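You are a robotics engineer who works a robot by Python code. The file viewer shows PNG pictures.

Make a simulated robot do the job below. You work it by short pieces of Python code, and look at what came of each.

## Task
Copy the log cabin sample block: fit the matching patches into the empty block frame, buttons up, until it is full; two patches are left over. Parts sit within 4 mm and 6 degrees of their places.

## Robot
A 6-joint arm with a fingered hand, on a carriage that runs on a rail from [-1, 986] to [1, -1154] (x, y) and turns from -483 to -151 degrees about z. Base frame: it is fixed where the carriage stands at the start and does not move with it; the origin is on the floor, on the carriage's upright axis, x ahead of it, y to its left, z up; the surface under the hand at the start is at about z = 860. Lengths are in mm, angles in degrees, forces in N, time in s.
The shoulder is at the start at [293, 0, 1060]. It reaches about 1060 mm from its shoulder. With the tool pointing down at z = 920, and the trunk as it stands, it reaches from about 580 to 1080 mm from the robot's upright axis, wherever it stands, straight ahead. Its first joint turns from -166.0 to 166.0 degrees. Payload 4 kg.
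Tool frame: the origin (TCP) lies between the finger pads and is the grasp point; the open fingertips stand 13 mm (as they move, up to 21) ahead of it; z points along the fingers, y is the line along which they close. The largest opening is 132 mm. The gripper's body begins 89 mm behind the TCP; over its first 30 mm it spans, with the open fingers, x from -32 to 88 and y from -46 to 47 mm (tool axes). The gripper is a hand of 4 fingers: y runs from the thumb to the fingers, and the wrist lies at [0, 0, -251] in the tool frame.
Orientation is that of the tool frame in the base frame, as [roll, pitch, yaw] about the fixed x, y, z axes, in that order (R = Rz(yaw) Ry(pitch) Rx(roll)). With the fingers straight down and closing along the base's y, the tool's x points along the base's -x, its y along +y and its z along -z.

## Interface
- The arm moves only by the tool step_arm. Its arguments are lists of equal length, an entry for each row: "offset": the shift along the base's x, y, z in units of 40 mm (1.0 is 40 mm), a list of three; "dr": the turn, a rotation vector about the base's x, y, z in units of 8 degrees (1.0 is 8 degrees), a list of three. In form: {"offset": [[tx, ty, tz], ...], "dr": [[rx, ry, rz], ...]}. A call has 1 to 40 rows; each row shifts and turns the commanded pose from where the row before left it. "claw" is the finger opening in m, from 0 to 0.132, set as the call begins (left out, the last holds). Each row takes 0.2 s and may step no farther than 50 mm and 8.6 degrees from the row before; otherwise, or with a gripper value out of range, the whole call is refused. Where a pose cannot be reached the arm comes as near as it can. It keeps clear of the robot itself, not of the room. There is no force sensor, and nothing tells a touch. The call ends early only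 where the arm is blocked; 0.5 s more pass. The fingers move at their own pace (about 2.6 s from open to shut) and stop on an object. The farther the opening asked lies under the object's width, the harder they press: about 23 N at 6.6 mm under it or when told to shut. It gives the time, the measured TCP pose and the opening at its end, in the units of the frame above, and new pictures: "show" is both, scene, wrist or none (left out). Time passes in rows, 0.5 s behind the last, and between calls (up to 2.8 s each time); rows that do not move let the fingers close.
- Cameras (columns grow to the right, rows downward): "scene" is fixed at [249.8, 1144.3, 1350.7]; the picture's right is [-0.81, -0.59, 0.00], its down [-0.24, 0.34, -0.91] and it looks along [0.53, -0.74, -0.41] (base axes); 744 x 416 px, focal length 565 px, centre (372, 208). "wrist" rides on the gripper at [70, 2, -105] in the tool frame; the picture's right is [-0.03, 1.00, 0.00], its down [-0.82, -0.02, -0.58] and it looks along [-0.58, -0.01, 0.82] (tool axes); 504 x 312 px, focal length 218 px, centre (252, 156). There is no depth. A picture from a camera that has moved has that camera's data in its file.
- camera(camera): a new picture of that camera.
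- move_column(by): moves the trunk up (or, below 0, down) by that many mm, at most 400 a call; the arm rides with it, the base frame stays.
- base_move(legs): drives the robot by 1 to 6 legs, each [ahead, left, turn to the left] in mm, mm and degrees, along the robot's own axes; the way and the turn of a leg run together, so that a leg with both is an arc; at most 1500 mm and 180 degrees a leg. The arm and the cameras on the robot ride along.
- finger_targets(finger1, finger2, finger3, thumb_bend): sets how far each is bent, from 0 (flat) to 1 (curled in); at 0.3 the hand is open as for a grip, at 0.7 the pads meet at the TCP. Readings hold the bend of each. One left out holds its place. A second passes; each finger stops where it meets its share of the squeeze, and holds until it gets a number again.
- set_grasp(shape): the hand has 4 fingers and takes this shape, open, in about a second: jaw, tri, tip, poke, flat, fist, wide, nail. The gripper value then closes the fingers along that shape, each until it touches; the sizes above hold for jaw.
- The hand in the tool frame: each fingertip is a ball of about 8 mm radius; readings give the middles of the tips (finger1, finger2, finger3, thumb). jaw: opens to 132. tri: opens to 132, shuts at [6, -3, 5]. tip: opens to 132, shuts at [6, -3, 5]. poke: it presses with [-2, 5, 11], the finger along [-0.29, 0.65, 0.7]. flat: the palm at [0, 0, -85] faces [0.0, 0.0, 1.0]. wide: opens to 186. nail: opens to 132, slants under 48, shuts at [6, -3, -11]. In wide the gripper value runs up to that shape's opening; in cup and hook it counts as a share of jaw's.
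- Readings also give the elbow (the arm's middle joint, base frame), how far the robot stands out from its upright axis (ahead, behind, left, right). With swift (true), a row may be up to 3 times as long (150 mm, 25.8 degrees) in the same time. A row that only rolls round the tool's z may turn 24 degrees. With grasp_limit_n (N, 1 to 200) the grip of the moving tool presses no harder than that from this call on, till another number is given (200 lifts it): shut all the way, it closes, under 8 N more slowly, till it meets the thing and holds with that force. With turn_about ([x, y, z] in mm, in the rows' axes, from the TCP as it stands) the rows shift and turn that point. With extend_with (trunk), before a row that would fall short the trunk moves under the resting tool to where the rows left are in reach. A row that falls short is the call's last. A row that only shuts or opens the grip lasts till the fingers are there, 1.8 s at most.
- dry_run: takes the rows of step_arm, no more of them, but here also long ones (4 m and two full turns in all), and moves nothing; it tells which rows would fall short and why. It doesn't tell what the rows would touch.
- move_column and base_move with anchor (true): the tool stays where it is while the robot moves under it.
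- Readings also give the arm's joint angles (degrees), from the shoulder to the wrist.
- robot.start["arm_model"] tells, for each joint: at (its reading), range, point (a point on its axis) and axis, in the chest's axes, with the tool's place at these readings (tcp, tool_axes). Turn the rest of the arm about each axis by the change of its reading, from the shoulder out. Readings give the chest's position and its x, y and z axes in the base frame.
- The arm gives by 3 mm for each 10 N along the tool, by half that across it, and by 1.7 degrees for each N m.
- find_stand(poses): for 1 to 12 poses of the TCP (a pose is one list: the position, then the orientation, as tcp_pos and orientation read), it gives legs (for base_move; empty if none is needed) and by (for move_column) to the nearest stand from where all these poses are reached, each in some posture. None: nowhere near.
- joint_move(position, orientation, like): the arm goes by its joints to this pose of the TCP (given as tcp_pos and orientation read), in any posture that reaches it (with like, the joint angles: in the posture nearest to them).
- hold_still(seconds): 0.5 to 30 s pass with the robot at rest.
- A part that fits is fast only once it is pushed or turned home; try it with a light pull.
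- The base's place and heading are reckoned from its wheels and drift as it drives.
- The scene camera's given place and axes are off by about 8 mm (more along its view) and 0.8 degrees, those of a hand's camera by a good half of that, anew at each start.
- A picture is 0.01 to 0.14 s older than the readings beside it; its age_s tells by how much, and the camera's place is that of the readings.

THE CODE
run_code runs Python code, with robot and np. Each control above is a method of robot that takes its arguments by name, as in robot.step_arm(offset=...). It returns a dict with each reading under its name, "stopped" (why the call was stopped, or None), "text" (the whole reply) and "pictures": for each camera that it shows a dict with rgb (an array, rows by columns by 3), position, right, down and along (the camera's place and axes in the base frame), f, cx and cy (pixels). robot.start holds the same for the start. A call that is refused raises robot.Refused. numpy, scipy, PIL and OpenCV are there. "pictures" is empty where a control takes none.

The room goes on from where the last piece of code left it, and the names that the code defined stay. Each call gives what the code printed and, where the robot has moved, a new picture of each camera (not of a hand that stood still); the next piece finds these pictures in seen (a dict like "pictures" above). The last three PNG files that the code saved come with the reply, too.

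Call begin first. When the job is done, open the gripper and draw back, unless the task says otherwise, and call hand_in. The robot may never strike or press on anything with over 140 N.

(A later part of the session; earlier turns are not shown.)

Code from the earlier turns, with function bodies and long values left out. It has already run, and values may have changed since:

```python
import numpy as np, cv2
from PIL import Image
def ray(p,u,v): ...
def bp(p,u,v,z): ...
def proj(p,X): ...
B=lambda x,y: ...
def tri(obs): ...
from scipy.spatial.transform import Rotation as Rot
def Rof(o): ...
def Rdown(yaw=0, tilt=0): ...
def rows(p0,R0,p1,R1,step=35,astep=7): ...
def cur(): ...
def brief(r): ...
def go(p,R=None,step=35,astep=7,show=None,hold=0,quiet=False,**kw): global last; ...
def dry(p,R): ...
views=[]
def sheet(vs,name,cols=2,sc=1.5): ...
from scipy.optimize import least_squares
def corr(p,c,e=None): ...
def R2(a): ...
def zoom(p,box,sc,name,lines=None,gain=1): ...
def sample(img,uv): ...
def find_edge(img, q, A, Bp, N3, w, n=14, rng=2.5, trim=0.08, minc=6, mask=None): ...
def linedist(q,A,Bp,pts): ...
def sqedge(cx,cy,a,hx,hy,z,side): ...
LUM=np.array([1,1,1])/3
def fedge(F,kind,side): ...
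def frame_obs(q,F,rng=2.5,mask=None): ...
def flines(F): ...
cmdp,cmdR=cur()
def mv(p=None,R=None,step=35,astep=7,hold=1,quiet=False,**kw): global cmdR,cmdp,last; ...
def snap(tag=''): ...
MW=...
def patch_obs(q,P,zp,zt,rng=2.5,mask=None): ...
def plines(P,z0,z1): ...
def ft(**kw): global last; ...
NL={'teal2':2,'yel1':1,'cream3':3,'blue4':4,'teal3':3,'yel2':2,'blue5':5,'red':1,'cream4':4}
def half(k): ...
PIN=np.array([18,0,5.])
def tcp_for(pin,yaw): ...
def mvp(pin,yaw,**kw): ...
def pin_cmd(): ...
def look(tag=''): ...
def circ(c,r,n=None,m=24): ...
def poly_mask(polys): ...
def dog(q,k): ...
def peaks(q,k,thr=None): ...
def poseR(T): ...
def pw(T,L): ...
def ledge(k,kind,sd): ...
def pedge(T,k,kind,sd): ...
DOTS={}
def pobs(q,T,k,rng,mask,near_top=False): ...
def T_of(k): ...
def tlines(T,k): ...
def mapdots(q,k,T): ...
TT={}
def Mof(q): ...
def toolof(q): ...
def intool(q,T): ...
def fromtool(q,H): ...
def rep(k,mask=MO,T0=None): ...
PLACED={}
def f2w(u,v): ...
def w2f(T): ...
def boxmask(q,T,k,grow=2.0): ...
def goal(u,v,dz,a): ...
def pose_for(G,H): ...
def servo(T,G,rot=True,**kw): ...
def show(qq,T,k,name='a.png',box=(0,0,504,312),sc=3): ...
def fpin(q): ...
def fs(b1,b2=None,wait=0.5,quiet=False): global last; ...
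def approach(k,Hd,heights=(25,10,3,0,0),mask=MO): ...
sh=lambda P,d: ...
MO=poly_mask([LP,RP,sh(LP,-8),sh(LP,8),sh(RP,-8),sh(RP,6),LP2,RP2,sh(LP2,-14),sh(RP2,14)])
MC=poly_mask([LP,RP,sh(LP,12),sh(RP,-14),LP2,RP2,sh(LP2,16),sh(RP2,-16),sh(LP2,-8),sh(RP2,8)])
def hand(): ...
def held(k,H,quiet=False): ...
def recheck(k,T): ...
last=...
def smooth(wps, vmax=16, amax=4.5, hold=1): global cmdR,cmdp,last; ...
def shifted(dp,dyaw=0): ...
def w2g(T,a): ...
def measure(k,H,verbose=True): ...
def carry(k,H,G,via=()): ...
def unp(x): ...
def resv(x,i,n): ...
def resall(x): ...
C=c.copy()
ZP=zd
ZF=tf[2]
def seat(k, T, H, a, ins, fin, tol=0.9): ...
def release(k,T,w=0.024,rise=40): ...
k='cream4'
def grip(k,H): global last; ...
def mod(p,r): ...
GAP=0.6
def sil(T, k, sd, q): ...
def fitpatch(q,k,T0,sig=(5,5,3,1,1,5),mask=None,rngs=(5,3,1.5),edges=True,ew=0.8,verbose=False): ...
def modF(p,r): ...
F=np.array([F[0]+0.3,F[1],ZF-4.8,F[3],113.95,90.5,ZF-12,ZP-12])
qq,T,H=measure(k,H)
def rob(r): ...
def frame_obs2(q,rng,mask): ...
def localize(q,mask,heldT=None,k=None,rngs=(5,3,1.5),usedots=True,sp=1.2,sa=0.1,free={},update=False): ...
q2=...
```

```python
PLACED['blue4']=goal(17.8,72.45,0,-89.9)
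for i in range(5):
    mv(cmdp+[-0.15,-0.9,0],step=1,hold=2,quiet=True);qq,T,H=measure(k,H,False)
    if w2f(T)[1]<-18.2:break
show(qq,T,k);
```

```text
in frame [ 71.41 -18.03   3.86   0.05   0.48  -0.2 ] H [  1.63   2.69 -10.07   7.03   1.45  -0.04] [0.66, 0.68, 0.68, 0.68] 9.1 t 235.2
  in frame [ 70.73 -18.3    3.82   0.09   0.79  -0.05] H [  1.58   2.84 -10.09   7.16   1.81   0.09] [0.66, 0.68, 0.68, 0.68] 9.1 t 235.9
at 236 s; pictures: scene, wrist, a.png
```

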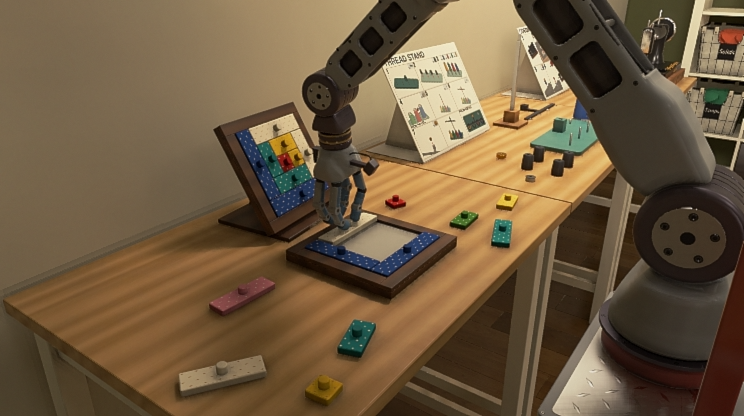

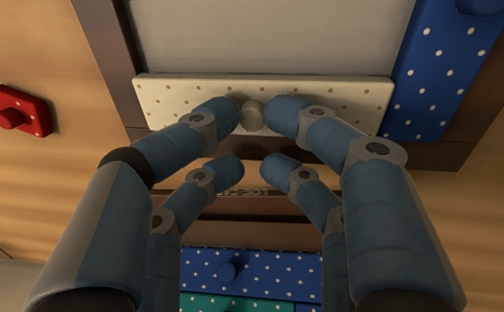

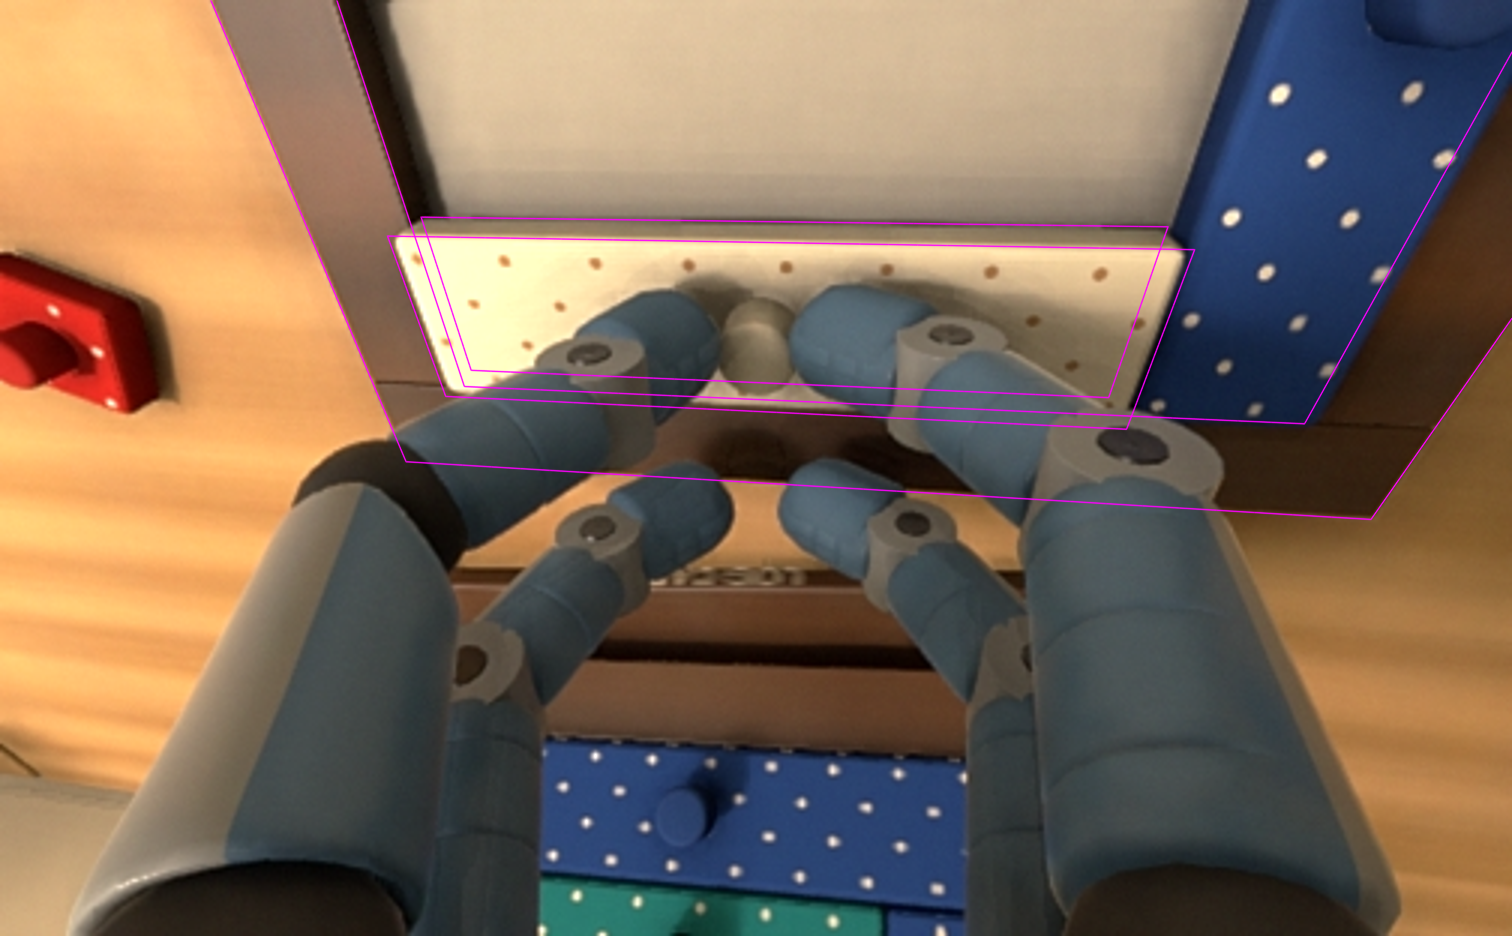

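```python
servo(T,goal(71.5,-18.2,1,0),step=2,astep=1);qq,T,H=measure(k,H,False)
servo(T,goal(73.1,-18.2,0.4,0),step=1,astep=1);qq,T,H=measure(k,H)
show(qq,T,k);
```

```text
in frame [ 71.92 -18.     0.72  -0.03   0.27  -0.11] H [  1.59   2.79 -10.16   7.07   1.94   0.09] [0.66, 0.68, 0.68, 0.68] 9.1 t 236.8
  in frame [ 71.9  -18.45   0.65  -0.01   0.09  -0.09] H [ 1.15  3.24 -9.87  7.15  2.25 -0.06] [0.66, 0.68, 0.68, 0.68] 9.1 t 237.7
     e [ 0.41  0.43  0.15  0.01  0.03 -0.08] [('ot1', 9, 0.08), ('ot3', 15, -0.08), ('it3', 7, 0.17), ('blue4', 11, 0.19, [17.79, 72.47, -89.86])]
at 238 s; pictures: scene, wrist, a.png
```

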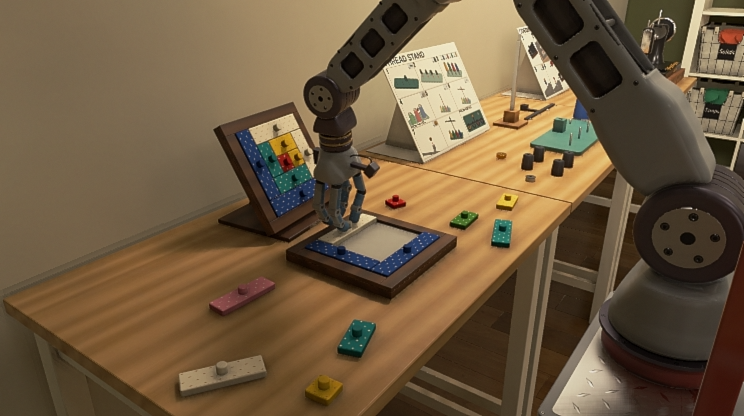

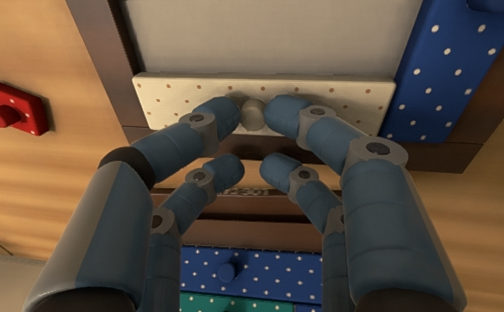

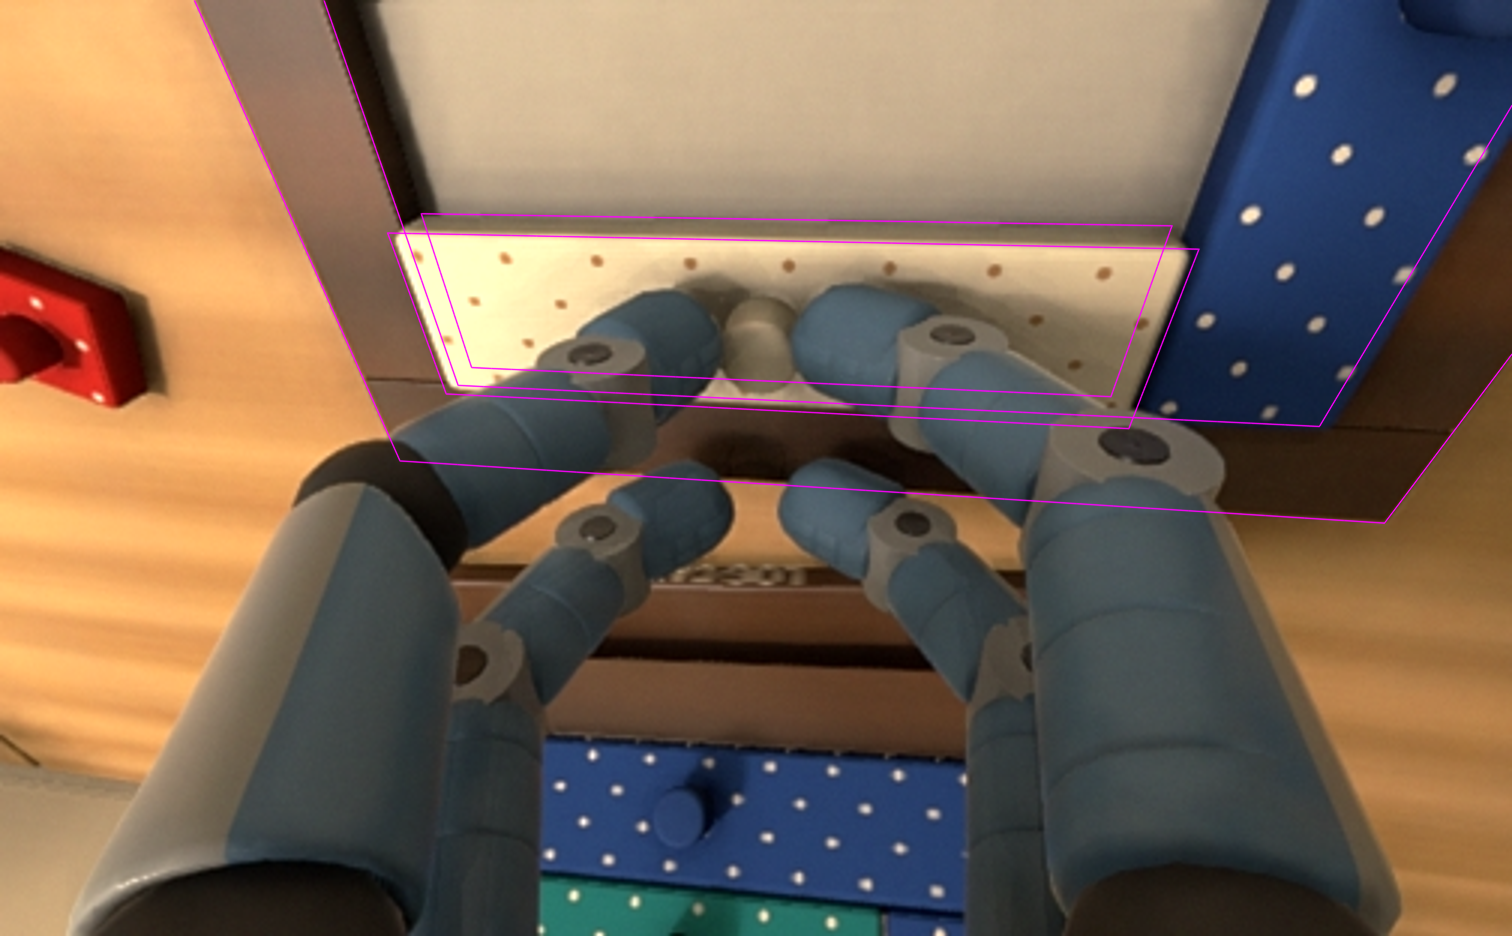

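```python
mv(cmdp+[1.0,0,0.5],step=1,hold=2,quiet=True);qq,T,H=measure(k,H)
mv(cmdp+[0.6,0,0],step=1,hold=2,quiet=True);qq,T,H=measure(k,H)
```

```text
in frame [ 72.44 -18.27   1.48   0.02   2.91   0.  ] H [  0.65   2.95 -10.08   7.24   5.02   0.28] [0.66, 0.68, 0.68, 0.68] 9.1 t 238.6
     e [-0.3  -0.88 -0.41 -0.05 -0.02  0.01] [('ot1', 9, -0.02), ('ot3', 15, -0.14), ('it3', 7, 0.18), ('blue4', 9, 0.12, [17.81, 72.51, -89.91])]
  in frame [ 72.01 -18.42   1.19   0.06   1.83  -0.09] H [ 0.31  3.3  -9.79  7.2   3.8   0.14] [0.66, 0.68, 0.68, 0.68] 9.2 t 239.3
     e [ 0.15 -0.19  0.54  0.05  0.02 -0.1 ] [('ot1', 8, 0.06), ('ot3', 15, -0.08), ('it3', 7, 0.26), ('blue4', 12, 0.31, [17.8, 72.51, -89.86])]
at 239 s; pictures: scene, wrist
```

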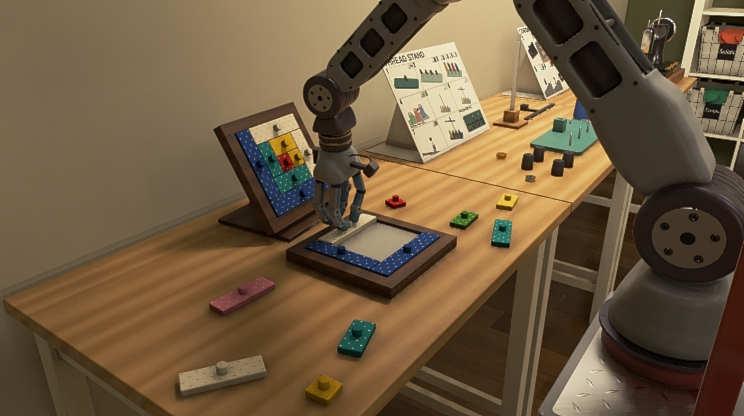

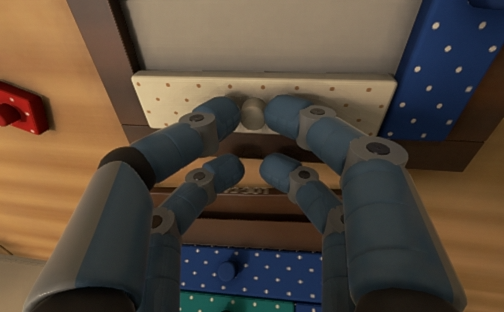

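```python
mv(cmdp+[-1.2,0,-0.6],step=1,hold=2,quiet=True);qq,T,H=measure(k,H,False)
qq,T=release(k,T)
def survey(poses=(([725,381,965],0),([790,440,965],-80)),name='a.png'):
    global last
    smooth([tcp_for(poses[0][0],poses[0][1])],vmax=35,amax=7)
    last=robot.set_grasp(shape='wide');ims=[];out=[]
    for n,(p,yaw) in enumerate(poses):
        if n: smooth([tcp_for(p,yaw)],vmax=35,amax=7,hold=2)
        mv(hold=1,quiet=True)
        q=look('survey');qq,e,inf=localize(q,MW,free={kk:1.5 for kk in PLACED},update=True);print(e.round(2),inf)
        for kk in PLACED:
            Tk,inf=fitpatch(qq,kk,PLACED[kk],mask=MW,edges=False,sig=(2,2,2,2,2,2),rngs=(2.5,1.5));print('   ',kk,w2f(Tk).round(2),inf['nd'],inf['rd'])
        out.append(qq);ims.append(zoom(qq,(80,20,424,270),4.3,None,None,1.4))
    Image.fromarray(ims[0]).save(name)
    if len(ims)>1: Image.fromarray(ims[1]).save('b.png')
    return out
PLACED[k][2:5]=[ZF,0,0]
sv=survey()
```

```text
in frame [ 71.88 -18.39   0.77   0.04   0.68  -0.1 ] H [ 0.72  3.11 -9.85  7.17  2.71 -0.04] [0.66, 0.68, 0.68, 0.68] 9.2 t 240.2
   hand 24.6 [0.63, 0.63, 0.63, 0.62] [[18.1, 19.9, 5.3], [-18.3, 19.1, 5.0], [-17.5, -20.3, 6.0], [18.1, -19.0, 5.2]]
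[-0.43 -0.55 -0.24 -0.08 -0.04  0.06] [('ot0', 8, -0.21), ('ot1', 15, 0.06), ('ot3', 14, -0.08), ('it3', 7, 0.08), ('blue4', 14, 0.14, [18.04, 72.43, -89.93])]
placed cream4 [ 72.31 -18.53   0.03   0.11  -0.02   0.01] {'nd': 17, 'rd': 0.07, 'e': []}
[ 0.04  0.05 -0.25 -0.09  0.01  0.04] [('ot0', 40, -0.03), ('ot1', 38, -0.09), ('ot3', 40, -0.07), ('it3', 24, 0.04), ('blue5', 38, 0.1, [-72.53, -0.27, -0.07]), ('blue4', 29, 0.08, [18.2, 72.48, -90.06]), ('cream4', 14, 0.16, [72.5, -18.59, -0.04])]
    blue5 [-72.52  -0.28  -0.01   0.04  -0.15  -0.06] 38 0.09
    blue4 [ 17.97  72.33   0.39  -0.14   0.33 -90.  ] 29 0.06
    cream4 [ 72.53 -18.57  -0.13  -0.09   2.8   -0.18] 14 0.12
[-0.13 -0.16 -1.22  0.07 -0.02 -0.  ] [('ot0', 40, 0.01), ('ot2', 37, -0.01), ('ot3', 40, 0.06), ('it3', 24, -0.06), ('blue5', 38, 0.09, [-72.47, -0.14, -0.04]), ('blue4', 30, 0.08, [18.09, 72.71, -90.04]), ('cream4', 21, 0.2, [72.48, -18.39, 0.13])]
    blue5 [-72.44  -0.1    0.07   0.03   0.19  -0.05] 38 0.09
    blue4 [ 18.08  72.71  -0.     0.02  -0.42 -90.03] 30 0.08
    cream4 [ 72.91 -19.13  -1.21  -0.67   1.46  -0.18] 21 0.17
at 252 s; pictures: scene, wrist, a.png, b.png
```

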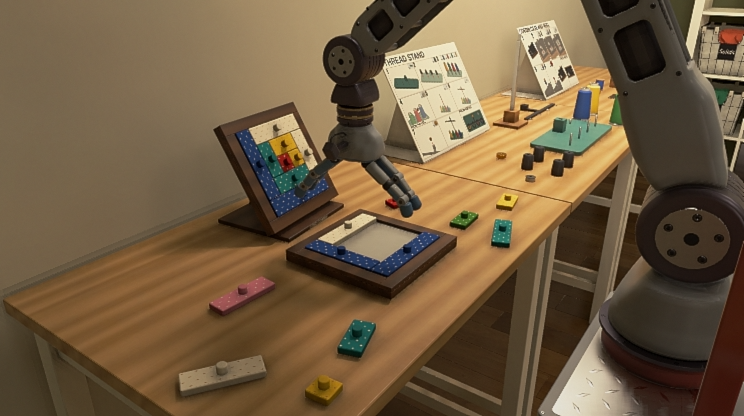

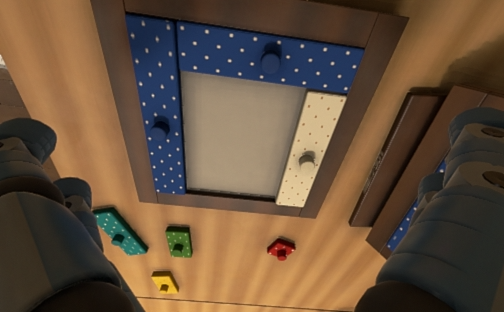

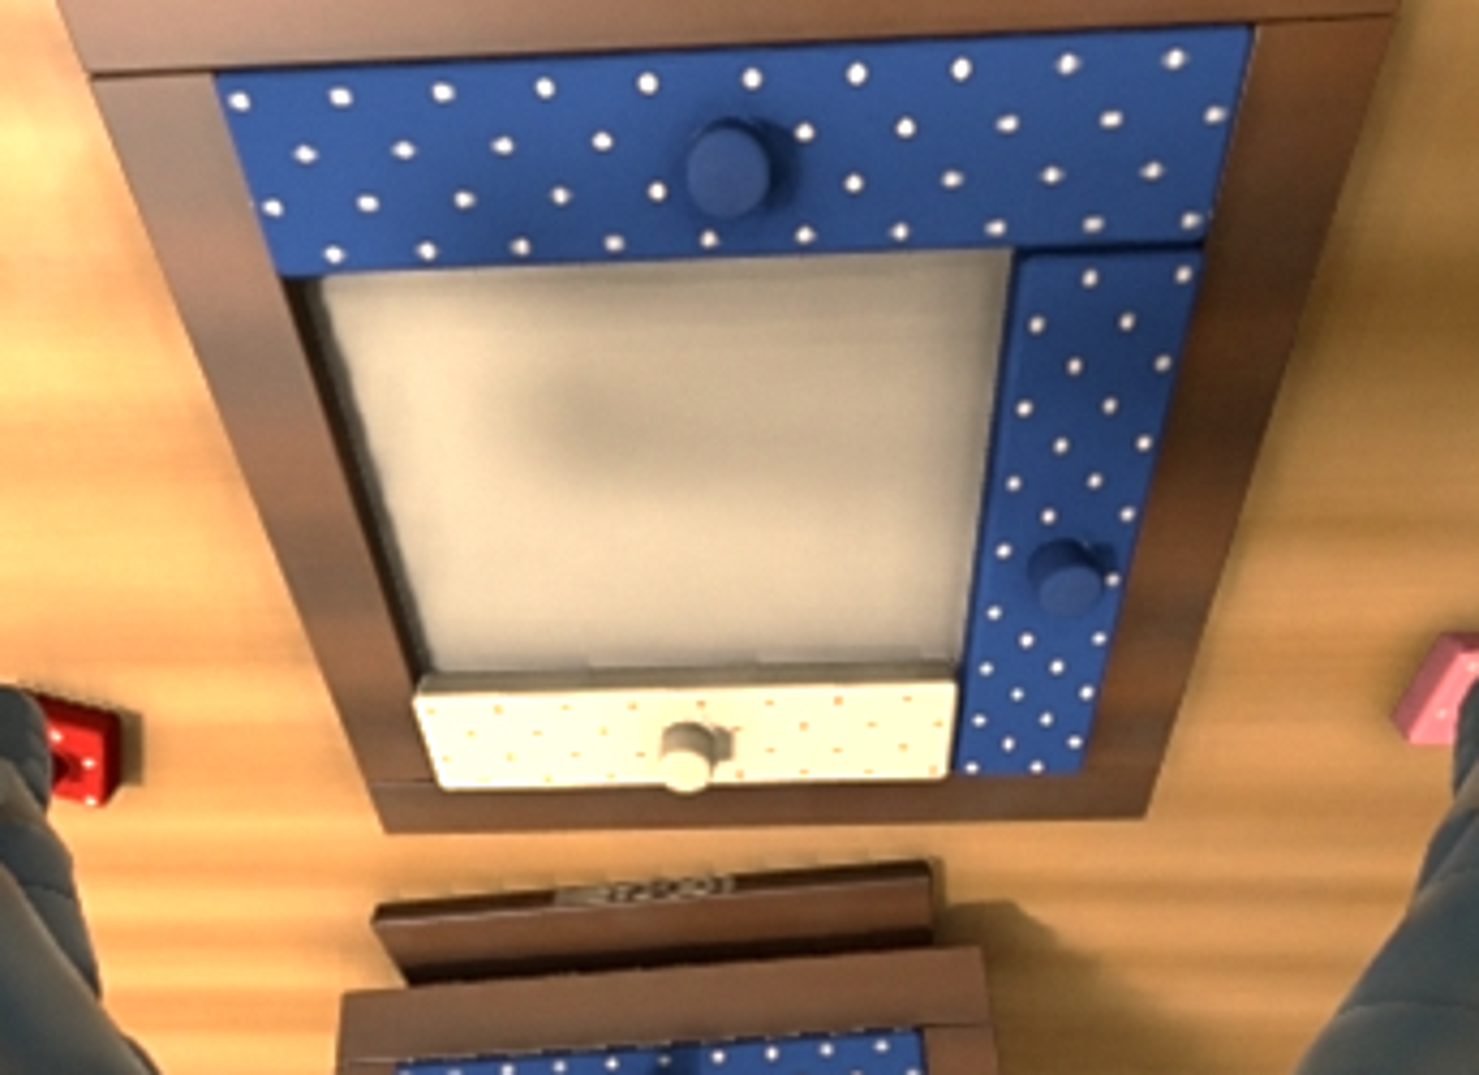

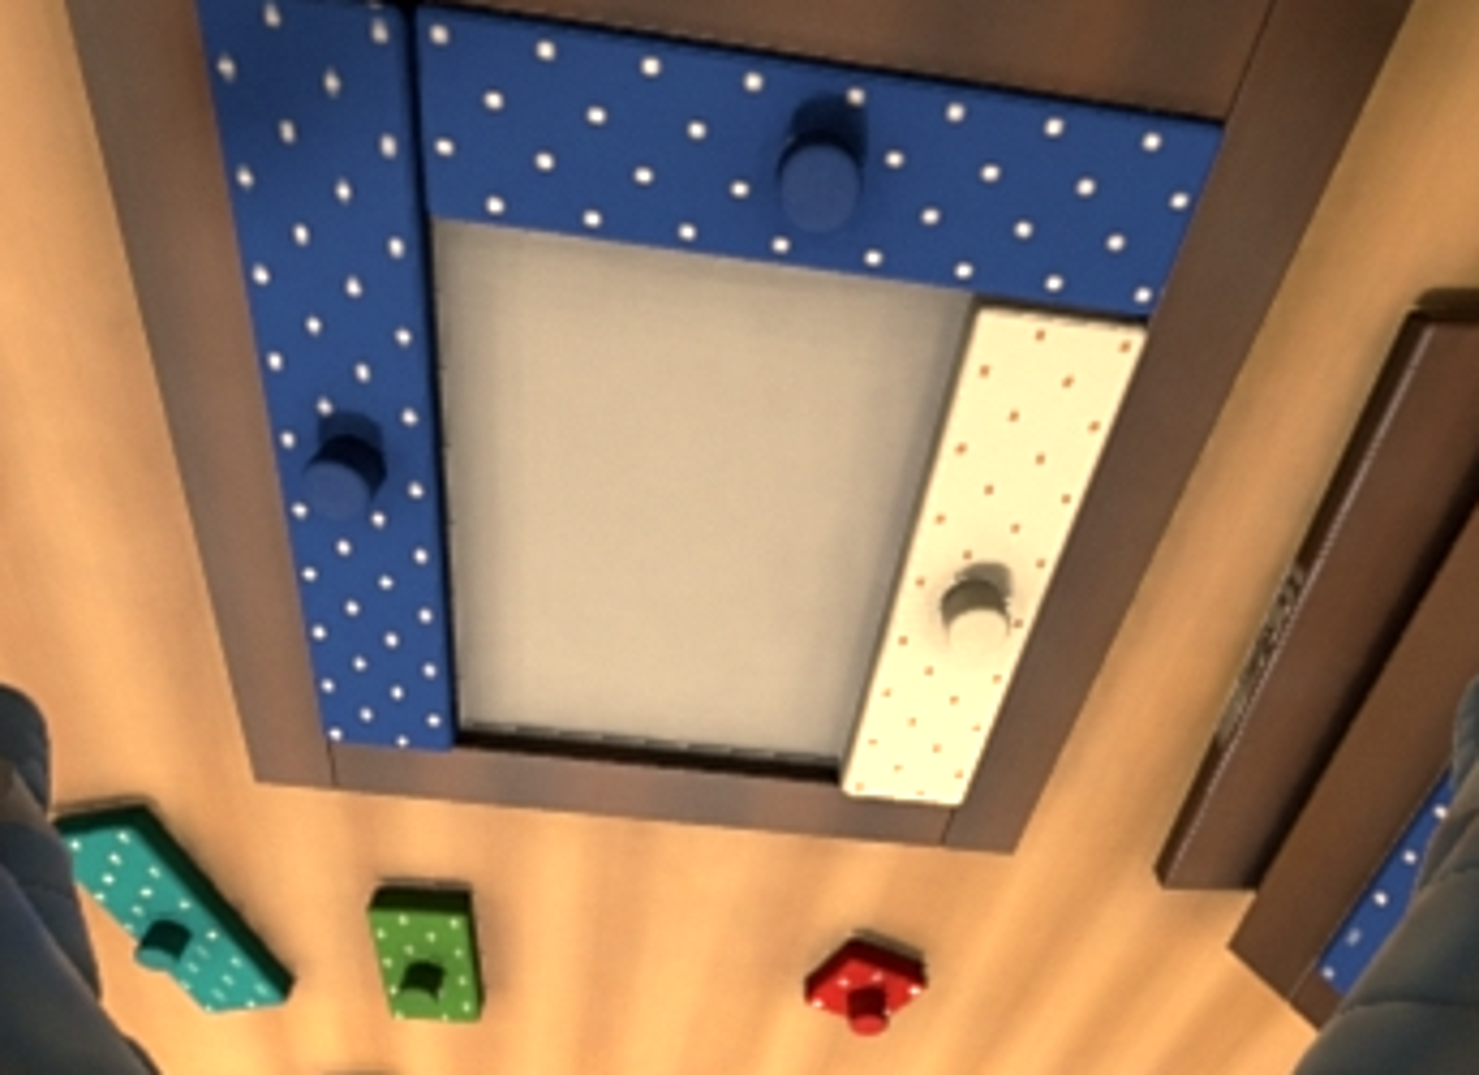

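```python
last=robot.set_grasp(shape='jaw')
def tyaw(T,G,**kw):
    dR=Rot.from_euler('z',(G[5]-T[5]+180)%360-180,degrees=True)
    mv(G[:3]+dR.apply(cmdp-T[:3]),dR*cmdR,**{**dict(hold=2,quiet=True,step=2,astep=1),**kw})
def seat(k,T,H,a,ins,fin,tol=(0.6,0.6)):
    for i in range(5):
        d=w2g(T,a);d[5]=(d[5]+180)%360-180
        if abs(d[0]-ins[0])<tol[0] and abs(d[1]-ins[1])<tol[1] and abs(d[5])<0.5 and d[2]<15 and np.hypot(d[3],d[4])<1.5:break
        if np.hypot(d[3],d[4])>1: servo(T,goal(*ins,14,a),step=3,astep=1.5)
        else: tyaw(T,goal(*ins,14,a))
        qq,T,H=measure(k,H,False)
    H0=H.copy()
    for dz in(11.5,9,5,1.5):
        tyaw(T,goal(*ins,dz,a));qq,T,H=measure(k,H,False)
        for j in range(4):
            if abs(H[3]-H0[3])<1.5 and abs(H[4]-H0[4])<4:break
            n=poseR(T)[:2,2];print('   caught; low side',n.round(3))
            if np.linalg.norm(n)<0.02:break
            mv(cmdp+np.r_[0.7*n/np.linalg.norm(n),0],step=1,hold=2,quiet=True);qq,T,H=measure(k,H,False)
        else: show(qq,T,k);print('STILL CAUGHT');return qq,T,H
        if w2f(T)[2]>dz+1.8: show(qq,T,k);print('DOES NOT GO DOWN');return qq,T,H
    tyaw(T,goal(*fin,1.2,a),step=1);qq,T,H=measure(k,H)
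    show(qq,T,k);return qq,T,H
k='cream3'
mv(claw=0.028,hold=0,quiet=True)
smooth([tcp_for([742,740,945],-40)],vmax=35,amax=7,hold=3)
Hd=np.array([0.5,0.5,-8.2,0,-0.5,0])
q,T,H=approach(k,Hd,heights=(40,10,3,0));TT[k]=T
zoom(q,(90,50,420,210),4.5,'a.png',tlines(T,k),1.3);hand()
```

```text
rel [ -0.6    1.13 -46.87  -0.23  -0.6    0.33] 11 0.06
  rel [  1.02   0.45 -18.35  -0.07  -0.27  -0.01] 7 0.08
  rel [  1.03   0.26 -11.89   0.04  -0.41   0.01] 6 0.08
  rel [ 0.51  0.31 -7.92  0.07 -0.73  0.1 ] 7 0.06
   hand 27.9 [0.62, 0.62, 0.62, 0.62] [[18.0, 22.2, 4.9], [-18.0, 22.1, 4.0], [-18.2, -22.5, 5.8], [18.3, -21.7, 5.2]]
at 262 s; pictures: scene, wrist, a.png
```

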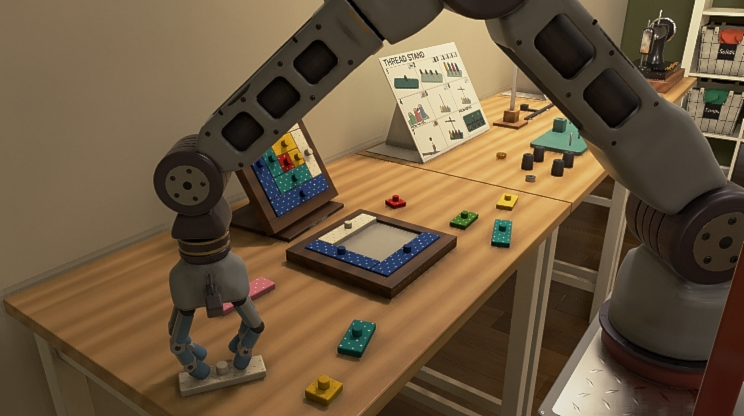

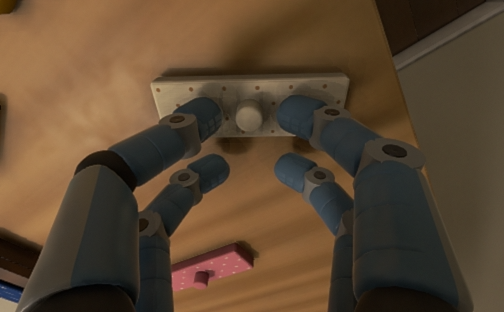

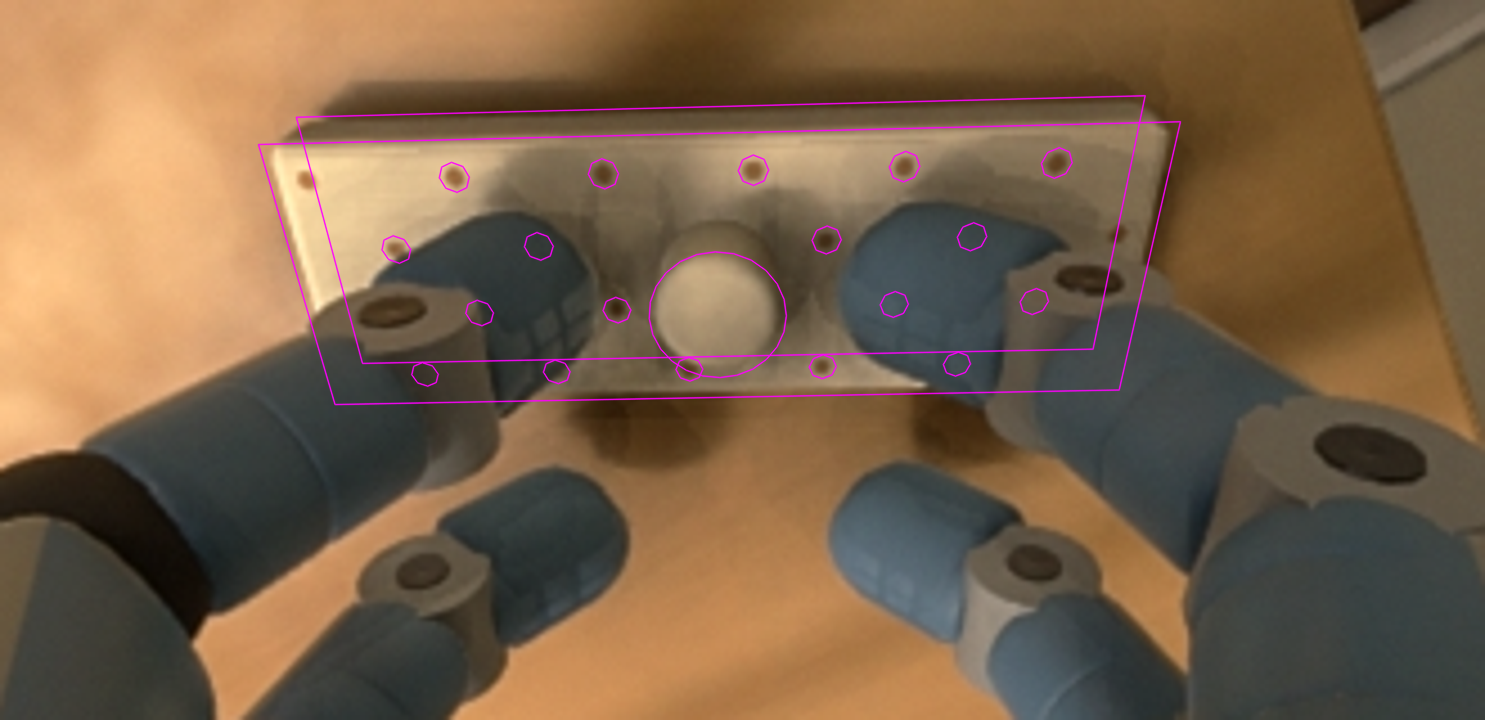

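```python
def lattice(kk):
    n=NL[kk];Lh=(36*n-GAP)/2;pt=Lh/n;o=[]
    for r in range(4):
        par=(r+(1 if kk=='yel1' else 0))%2
        for j in range(2*n):
            p=[(r-1.5)*8.85,-Lh+pt*(0.25+0.5*par+j),0]
            if np.hypot(p[0],p[1])>10.5:o.append(p)
    return np.array(o)
DOTS['cream3']=lattice('cream3')
q=look(k);T,inf=fitpatch(q,k,T,mask=MO,sig=(3,3,3,1,1,3),verbose=True);H=intool(q,T)
q,T,H=grip(k,H)
mv(cmdp+[0,0,6],step=4,hold=2,quiet=True);q,T,H=held(k,H)
zoom(q,(90,50,420,210),4.5,'a.png',tlines(T,k),1.3);
```

```text
cream3 [742.57 774.26 872.88   0.05  -0.45 -33.31] {'nd': 8, 'rd': 0.07, 'e': [(0, 6, 0.4), (1, 3, 0.21), (3, 3, 0.38)]}
  held [ 0.78  0.96 -7.89  0.06 -1.28  0.06] 7 0.08 [0.67, 0.7, 0.7, 0.66] 12.2
  held [ 0.78  1.09 -7.88  1.38 -1.59  0.05] 7 0.06 [0.67, 0.7, 0.7, 0.67] 11.3
  held [ 0.9   0.67 -8.78 -0.41 -0.31  0.06] 7 0.14 [0.67, 0.68, 0.68, 0.67] 10.5
  held [ 0.91  0.78 -8.75 -1.09 -0.21  0.04] 7 0.15 [0.66, 0.68, 0.69, 0.67] 10.4
   hand 10.4 [0.66, 0.68, 0.69, 0.67] [[18.1, 13.5, 5.0], [-17.6, 10.6, 4.9], [-18.1, -11.0, 4.0], [18.9, -12.8, 5.3]]
  held [ 0.9   0.66 -9.02 -2.32  0.05  0.04] 7 0.12 [0.66, 0.68, 0.68, 0.66] 11.0
at 271 s; pictures: scene, wrist, a.png
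```

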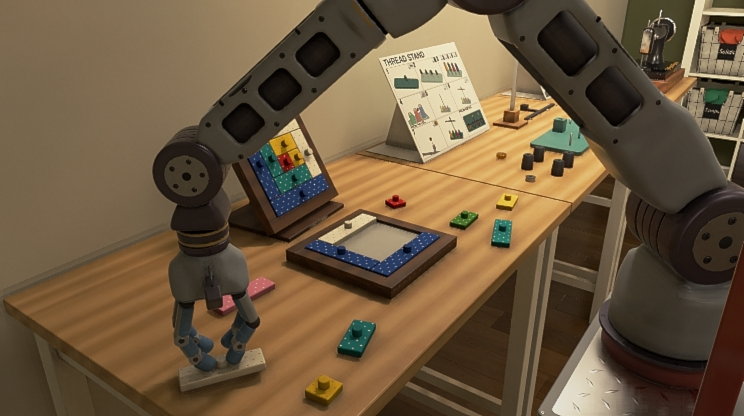

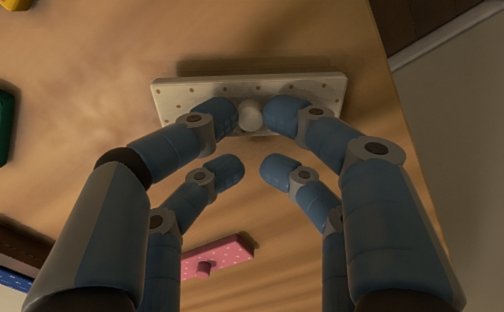

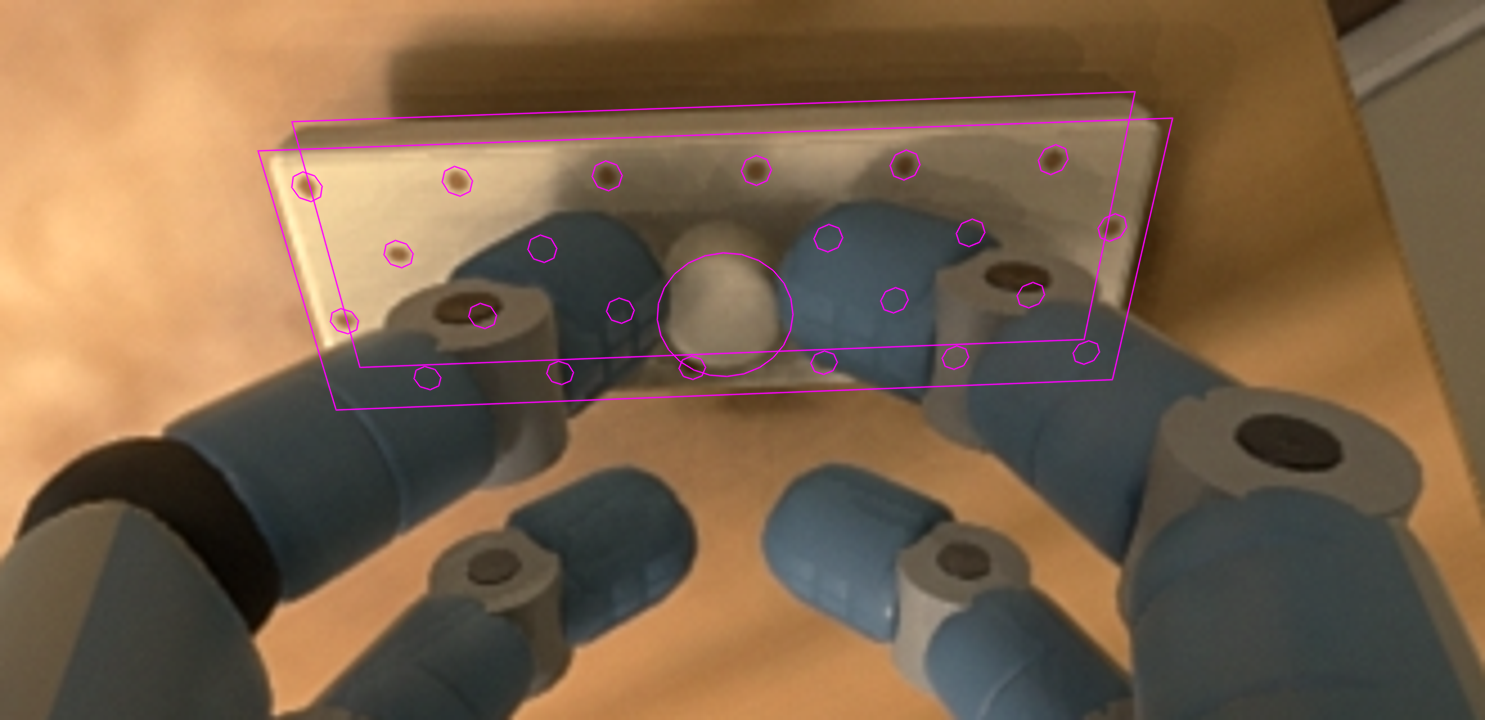

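```python
def settle(k,H,n=5):
    global last
    for i in range(n):
        last=robot.hold_still(seconds=1.5);H0=H;q,T,H=held(k,H)
        if abs(H[2]-H0[2])<0.08 and abs(H[3]-H0[3])<0.2:return q,T,H,True
    return q,T,H,False
q,T,H,ok=settle(k,H)
if ok:
    carry(k,H,goal(0,-69.5,30,-90));qq,T,H=measure(k,H)
    servo(T,goal(0,-69.5,16,-90),step=5,astep=1.5);qq,T,H=measure(k,H);show(qq,T,k)
```

```text
held [ 0.93  0.68 -9.04 -1.76  0.15  0.01] 7 0.13 [0.66, 0.67, 0.68, 0.67] 10.9
  held [ 0.91  1.25 -8.97  1.09  0.41  0.09] 6 0.05 [0.66, 0.67, 0.68, 0.67] 10.9
  held [ 0.93  1.32 -8.98  1.24  0.44  0.06] 6 0.03 [0.66, 0.67, 0.68, 0.67] 10.8
  in frame [ -1.16 -69.73  28.8    0.2    0.74 -90.1 ] H [ 0.9   1.33 -9.02  1.39  0.93  0.01] [0.66, 0.67, 0.68, 0.67] 10.8 t 284.8
     e [ 0.02  1.25 -0.55  0.01  0.01  0.05] [('ot0', 16, 0.06), ('ot2', 16, 0.06), ('ot3', 12, 0.05), ('blue5', 12, 0.12, [-72.43, -0.19, -0.07]), ('cream4', 11, 0.1, [72.41, -18.4, 0.09])]
  in frame [ -0.11 -69.17  16.84   0.2    0.31 -90.02] H [ 0.87  1.32 -9.04  1.47  1.25  0.03] [0.66, 0.67, 0.68, 0.67] 10.8 t 285.9
     e [-0.74  0.54 -0.79 -0.    0.03 -0.04] [('ot0', 16, 0.09), ('ot2', 16, 0.03), ('blue5', 13, 0.12, [-72.46, -0.2, -0.03]), ('cream4', 10, 0.1, [72.4, -18.34, 0.1])]
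at 286 s; pictures: scene, wrist, a.png
```

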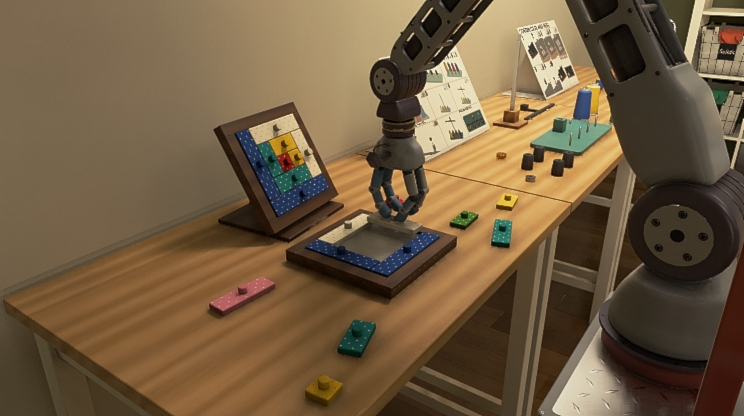

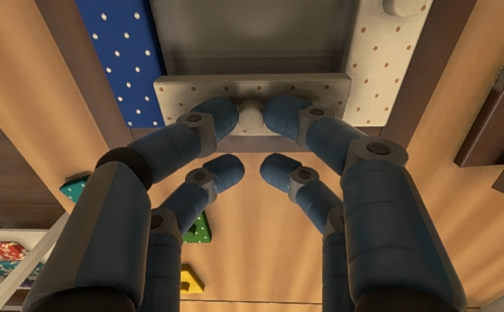

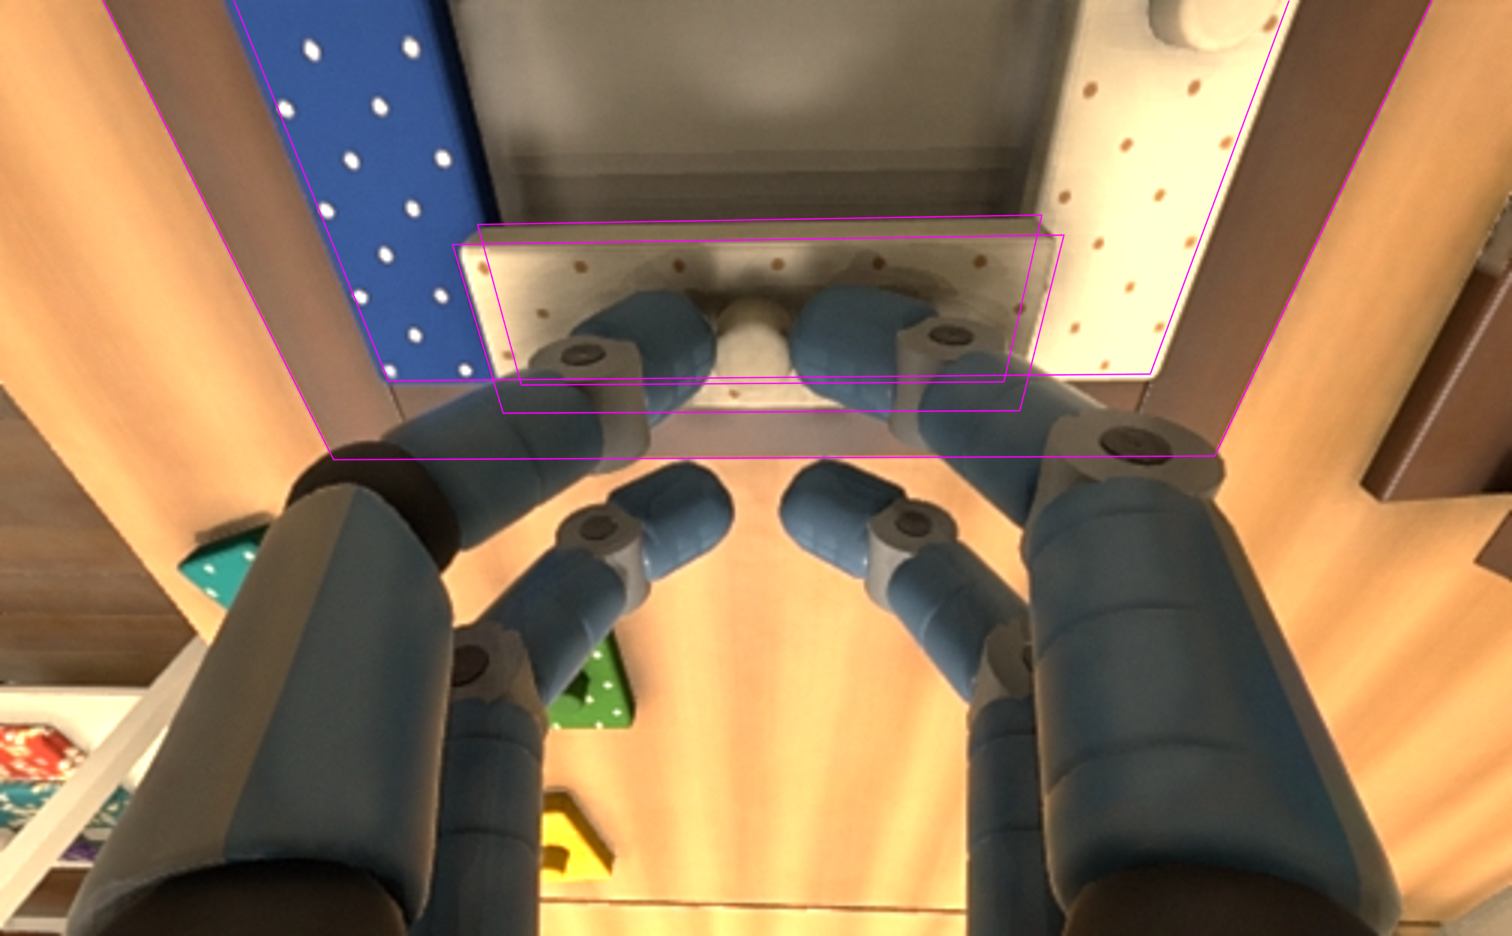

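```python
qq,T,H=seat(k,T,H,-90,(0,-70),(0,-72.8),tol=(0.5,1.2))
```

```text
in frame [  0.76 -70.05  13.08   0.21   0.29 -90.02] H [ 0.86  1.33 -9.04  1.5   1.27  0.07] [0.66, 0.67, 0.68, 0.67] 10.8 t 286.8
  in frame [ -0.68 -69.81  14.1    0.1    0.41 -90.07] H [ 0.87  1.33 -9.07  1.4   1.36  0.02] [0.66, 0.67, 0.68, 0.67] 10.8 t 287.5
  in frame [ -0.03 -70.67  13.96   0.04   0.29 -90.07] H [ 0.88  1.34 -9.1   1.33  1.25 -0.01] [0.66, 0.67, 0.68, 0.67] 10.8 t 288.2
  in frame [  0.98 -69.99  11.46   0.1    0.43 -90.03] H [ 0.87  1.33 -9.08  1.45  1.35  0.04] [0.66, 0.67, 0.68, 0.67] 10.8 t 289.1
  in frame [ -0.42 -70.91   9.94   0.14   0.46 -90.06] H [ 0.85  1.34 -9.04  1.47  1.37  0.05] [0.66, 0.67, 0.68, 0.67] 10.8 t 290.0
  in frame [ -0.44 -69.53   4.17  -0.2    0.68 -90.07] H [ 0.89  1.37 -9.17  1.13  1.66  0.02] [0.66, 0.67, 0.68, 0.67] 10.8 t 291.1
  in frame [  1.06 -69.71   1.87  -0.22   1.43 -90.  ] H [ 0.8   1.29 -9.22  1.08  2.36  0.13] [0.66, 0.67, 0.68, 0.67] 10.8 t 292.0
  in frame [ -0.89 -72.48   1.52   0.02   1.79 -89.95] H [ 0.72  1.38 -9.22  1.32  2.75  0.2 ] [0.66, 0.67, 0.68, 0.67] 10.8 t 293.3
     e [ 0.7   0.8  -0.39  0.03  0.05  0.02] [('ot0', 16, 0.06), ('ot2', 18, 0.04), ('blue5', 14, 0.09, [-72.46, -0.18, -0.07]), ('cream4', 11, 0.09, [72.4, -18.37, 0.1])]
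at 293 s; pictures: scene, wrist, a.png
```

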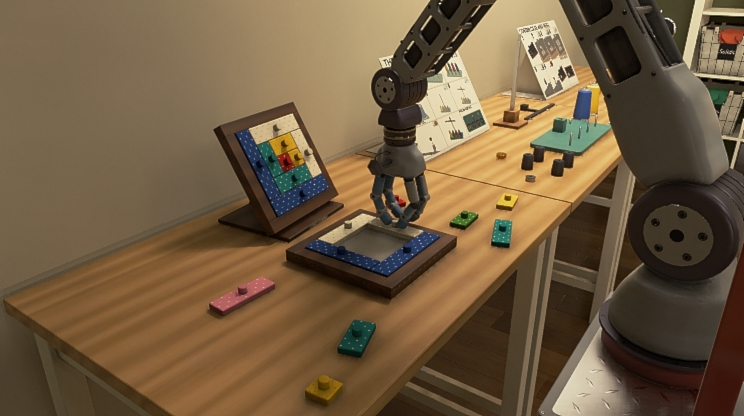

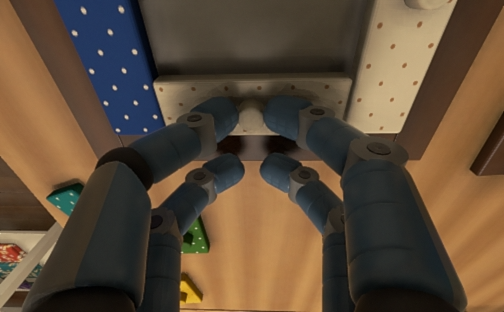

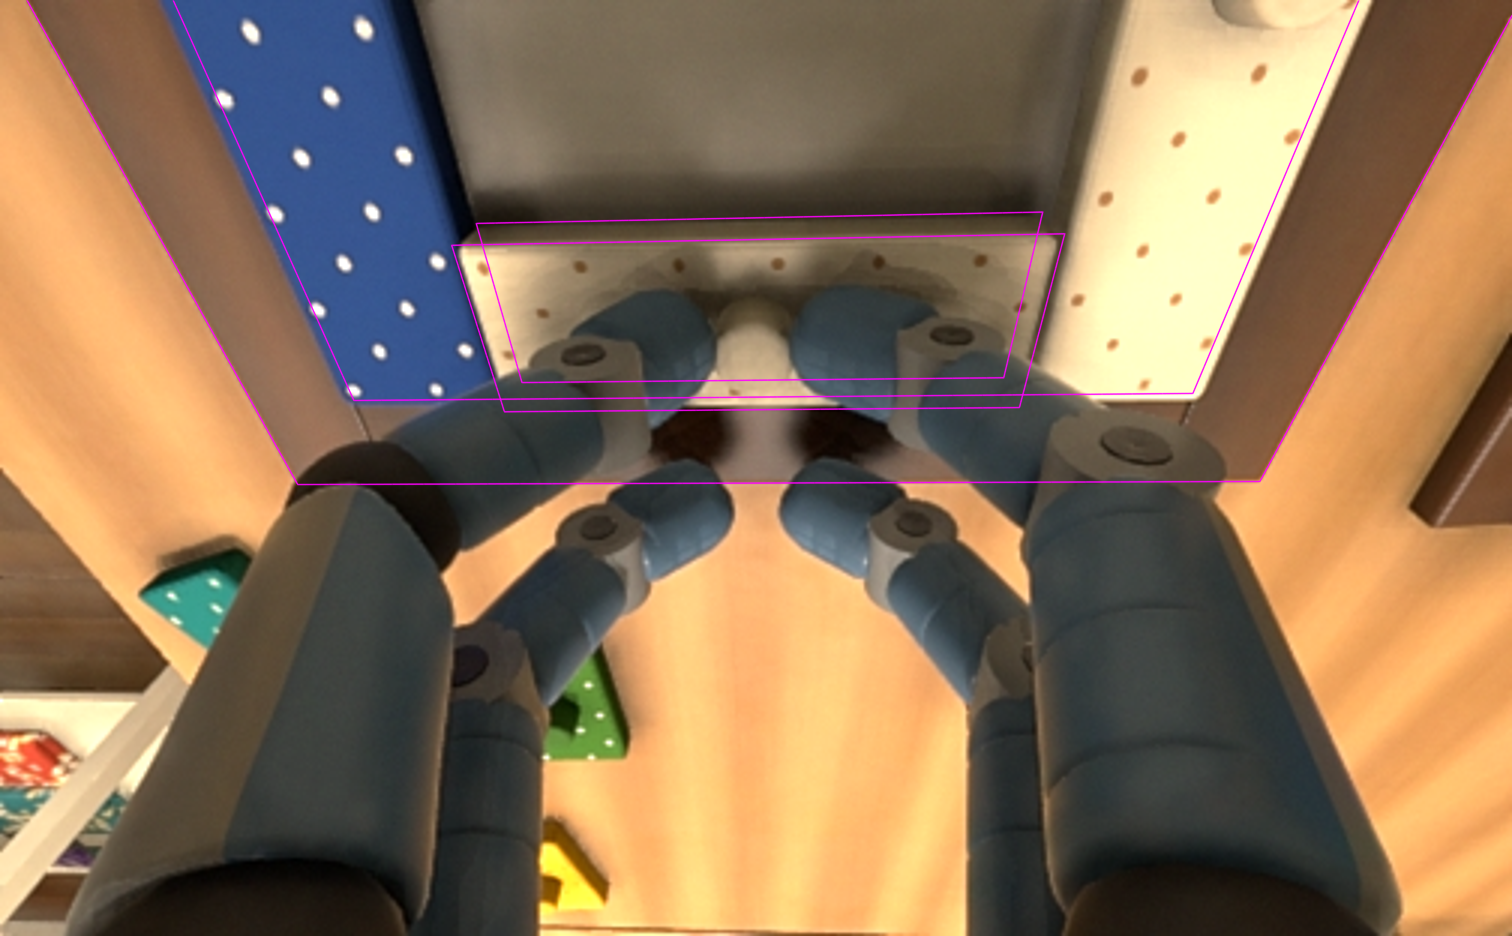

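```python
mv(cmdp+[0.4,-0.5,-1.3],step=1,hold=2,quiet=True);qq,T,H=measure(k,H)
qq,T=release(k,T);show(qq,T,k);
```

```text
in frame [ -0.71 -72.72   1.27  -0.21   3.41 -90.15] H [-0.8   1.17 -8.48  1.12  4.33  0.04] [0.66, 0.67, 0.68, 0.67] 10.7 t 294.9
     e [ 0.33  0.4  -0.01  0.02 -0.02  0.06] [('ot0', 16, 0.03), ('ot2', 18, 0.05), ('blue5', 15, 0.12, [-72.4, -0.16, -0.07]), ('cream4', 12, 0.13, [72.43, -18.37, 0.09])]
   hand 22.9 [0.63, 0.63, 0.63, 0.63] [[17.9, 20.3, 5.6], [-18.1, 18.7, 4.4], [-17.7, -19.9, 5.5], [18.5, -20.0, 6.5]]
[-0.03  0.83 -0.25  0.03  0.01  0.03] [('ot0', 15, 0.02), ('ot2', 16, -0.01), ('ot3', 7, 0.12), ('blue5', 16, 0.1, [-72.46, -0.09, -0.05]), ('cream4', 12, 0.07, [72.42, -18.31, 0.1])]
placed cream3 [ -0.72 -72.3   -0.16  -0.12   0.62 -90.05] {'nd': 17, 'rd': 0.1, 'e': []}
at 299 s; pictures: scene, wrist, a.png
```

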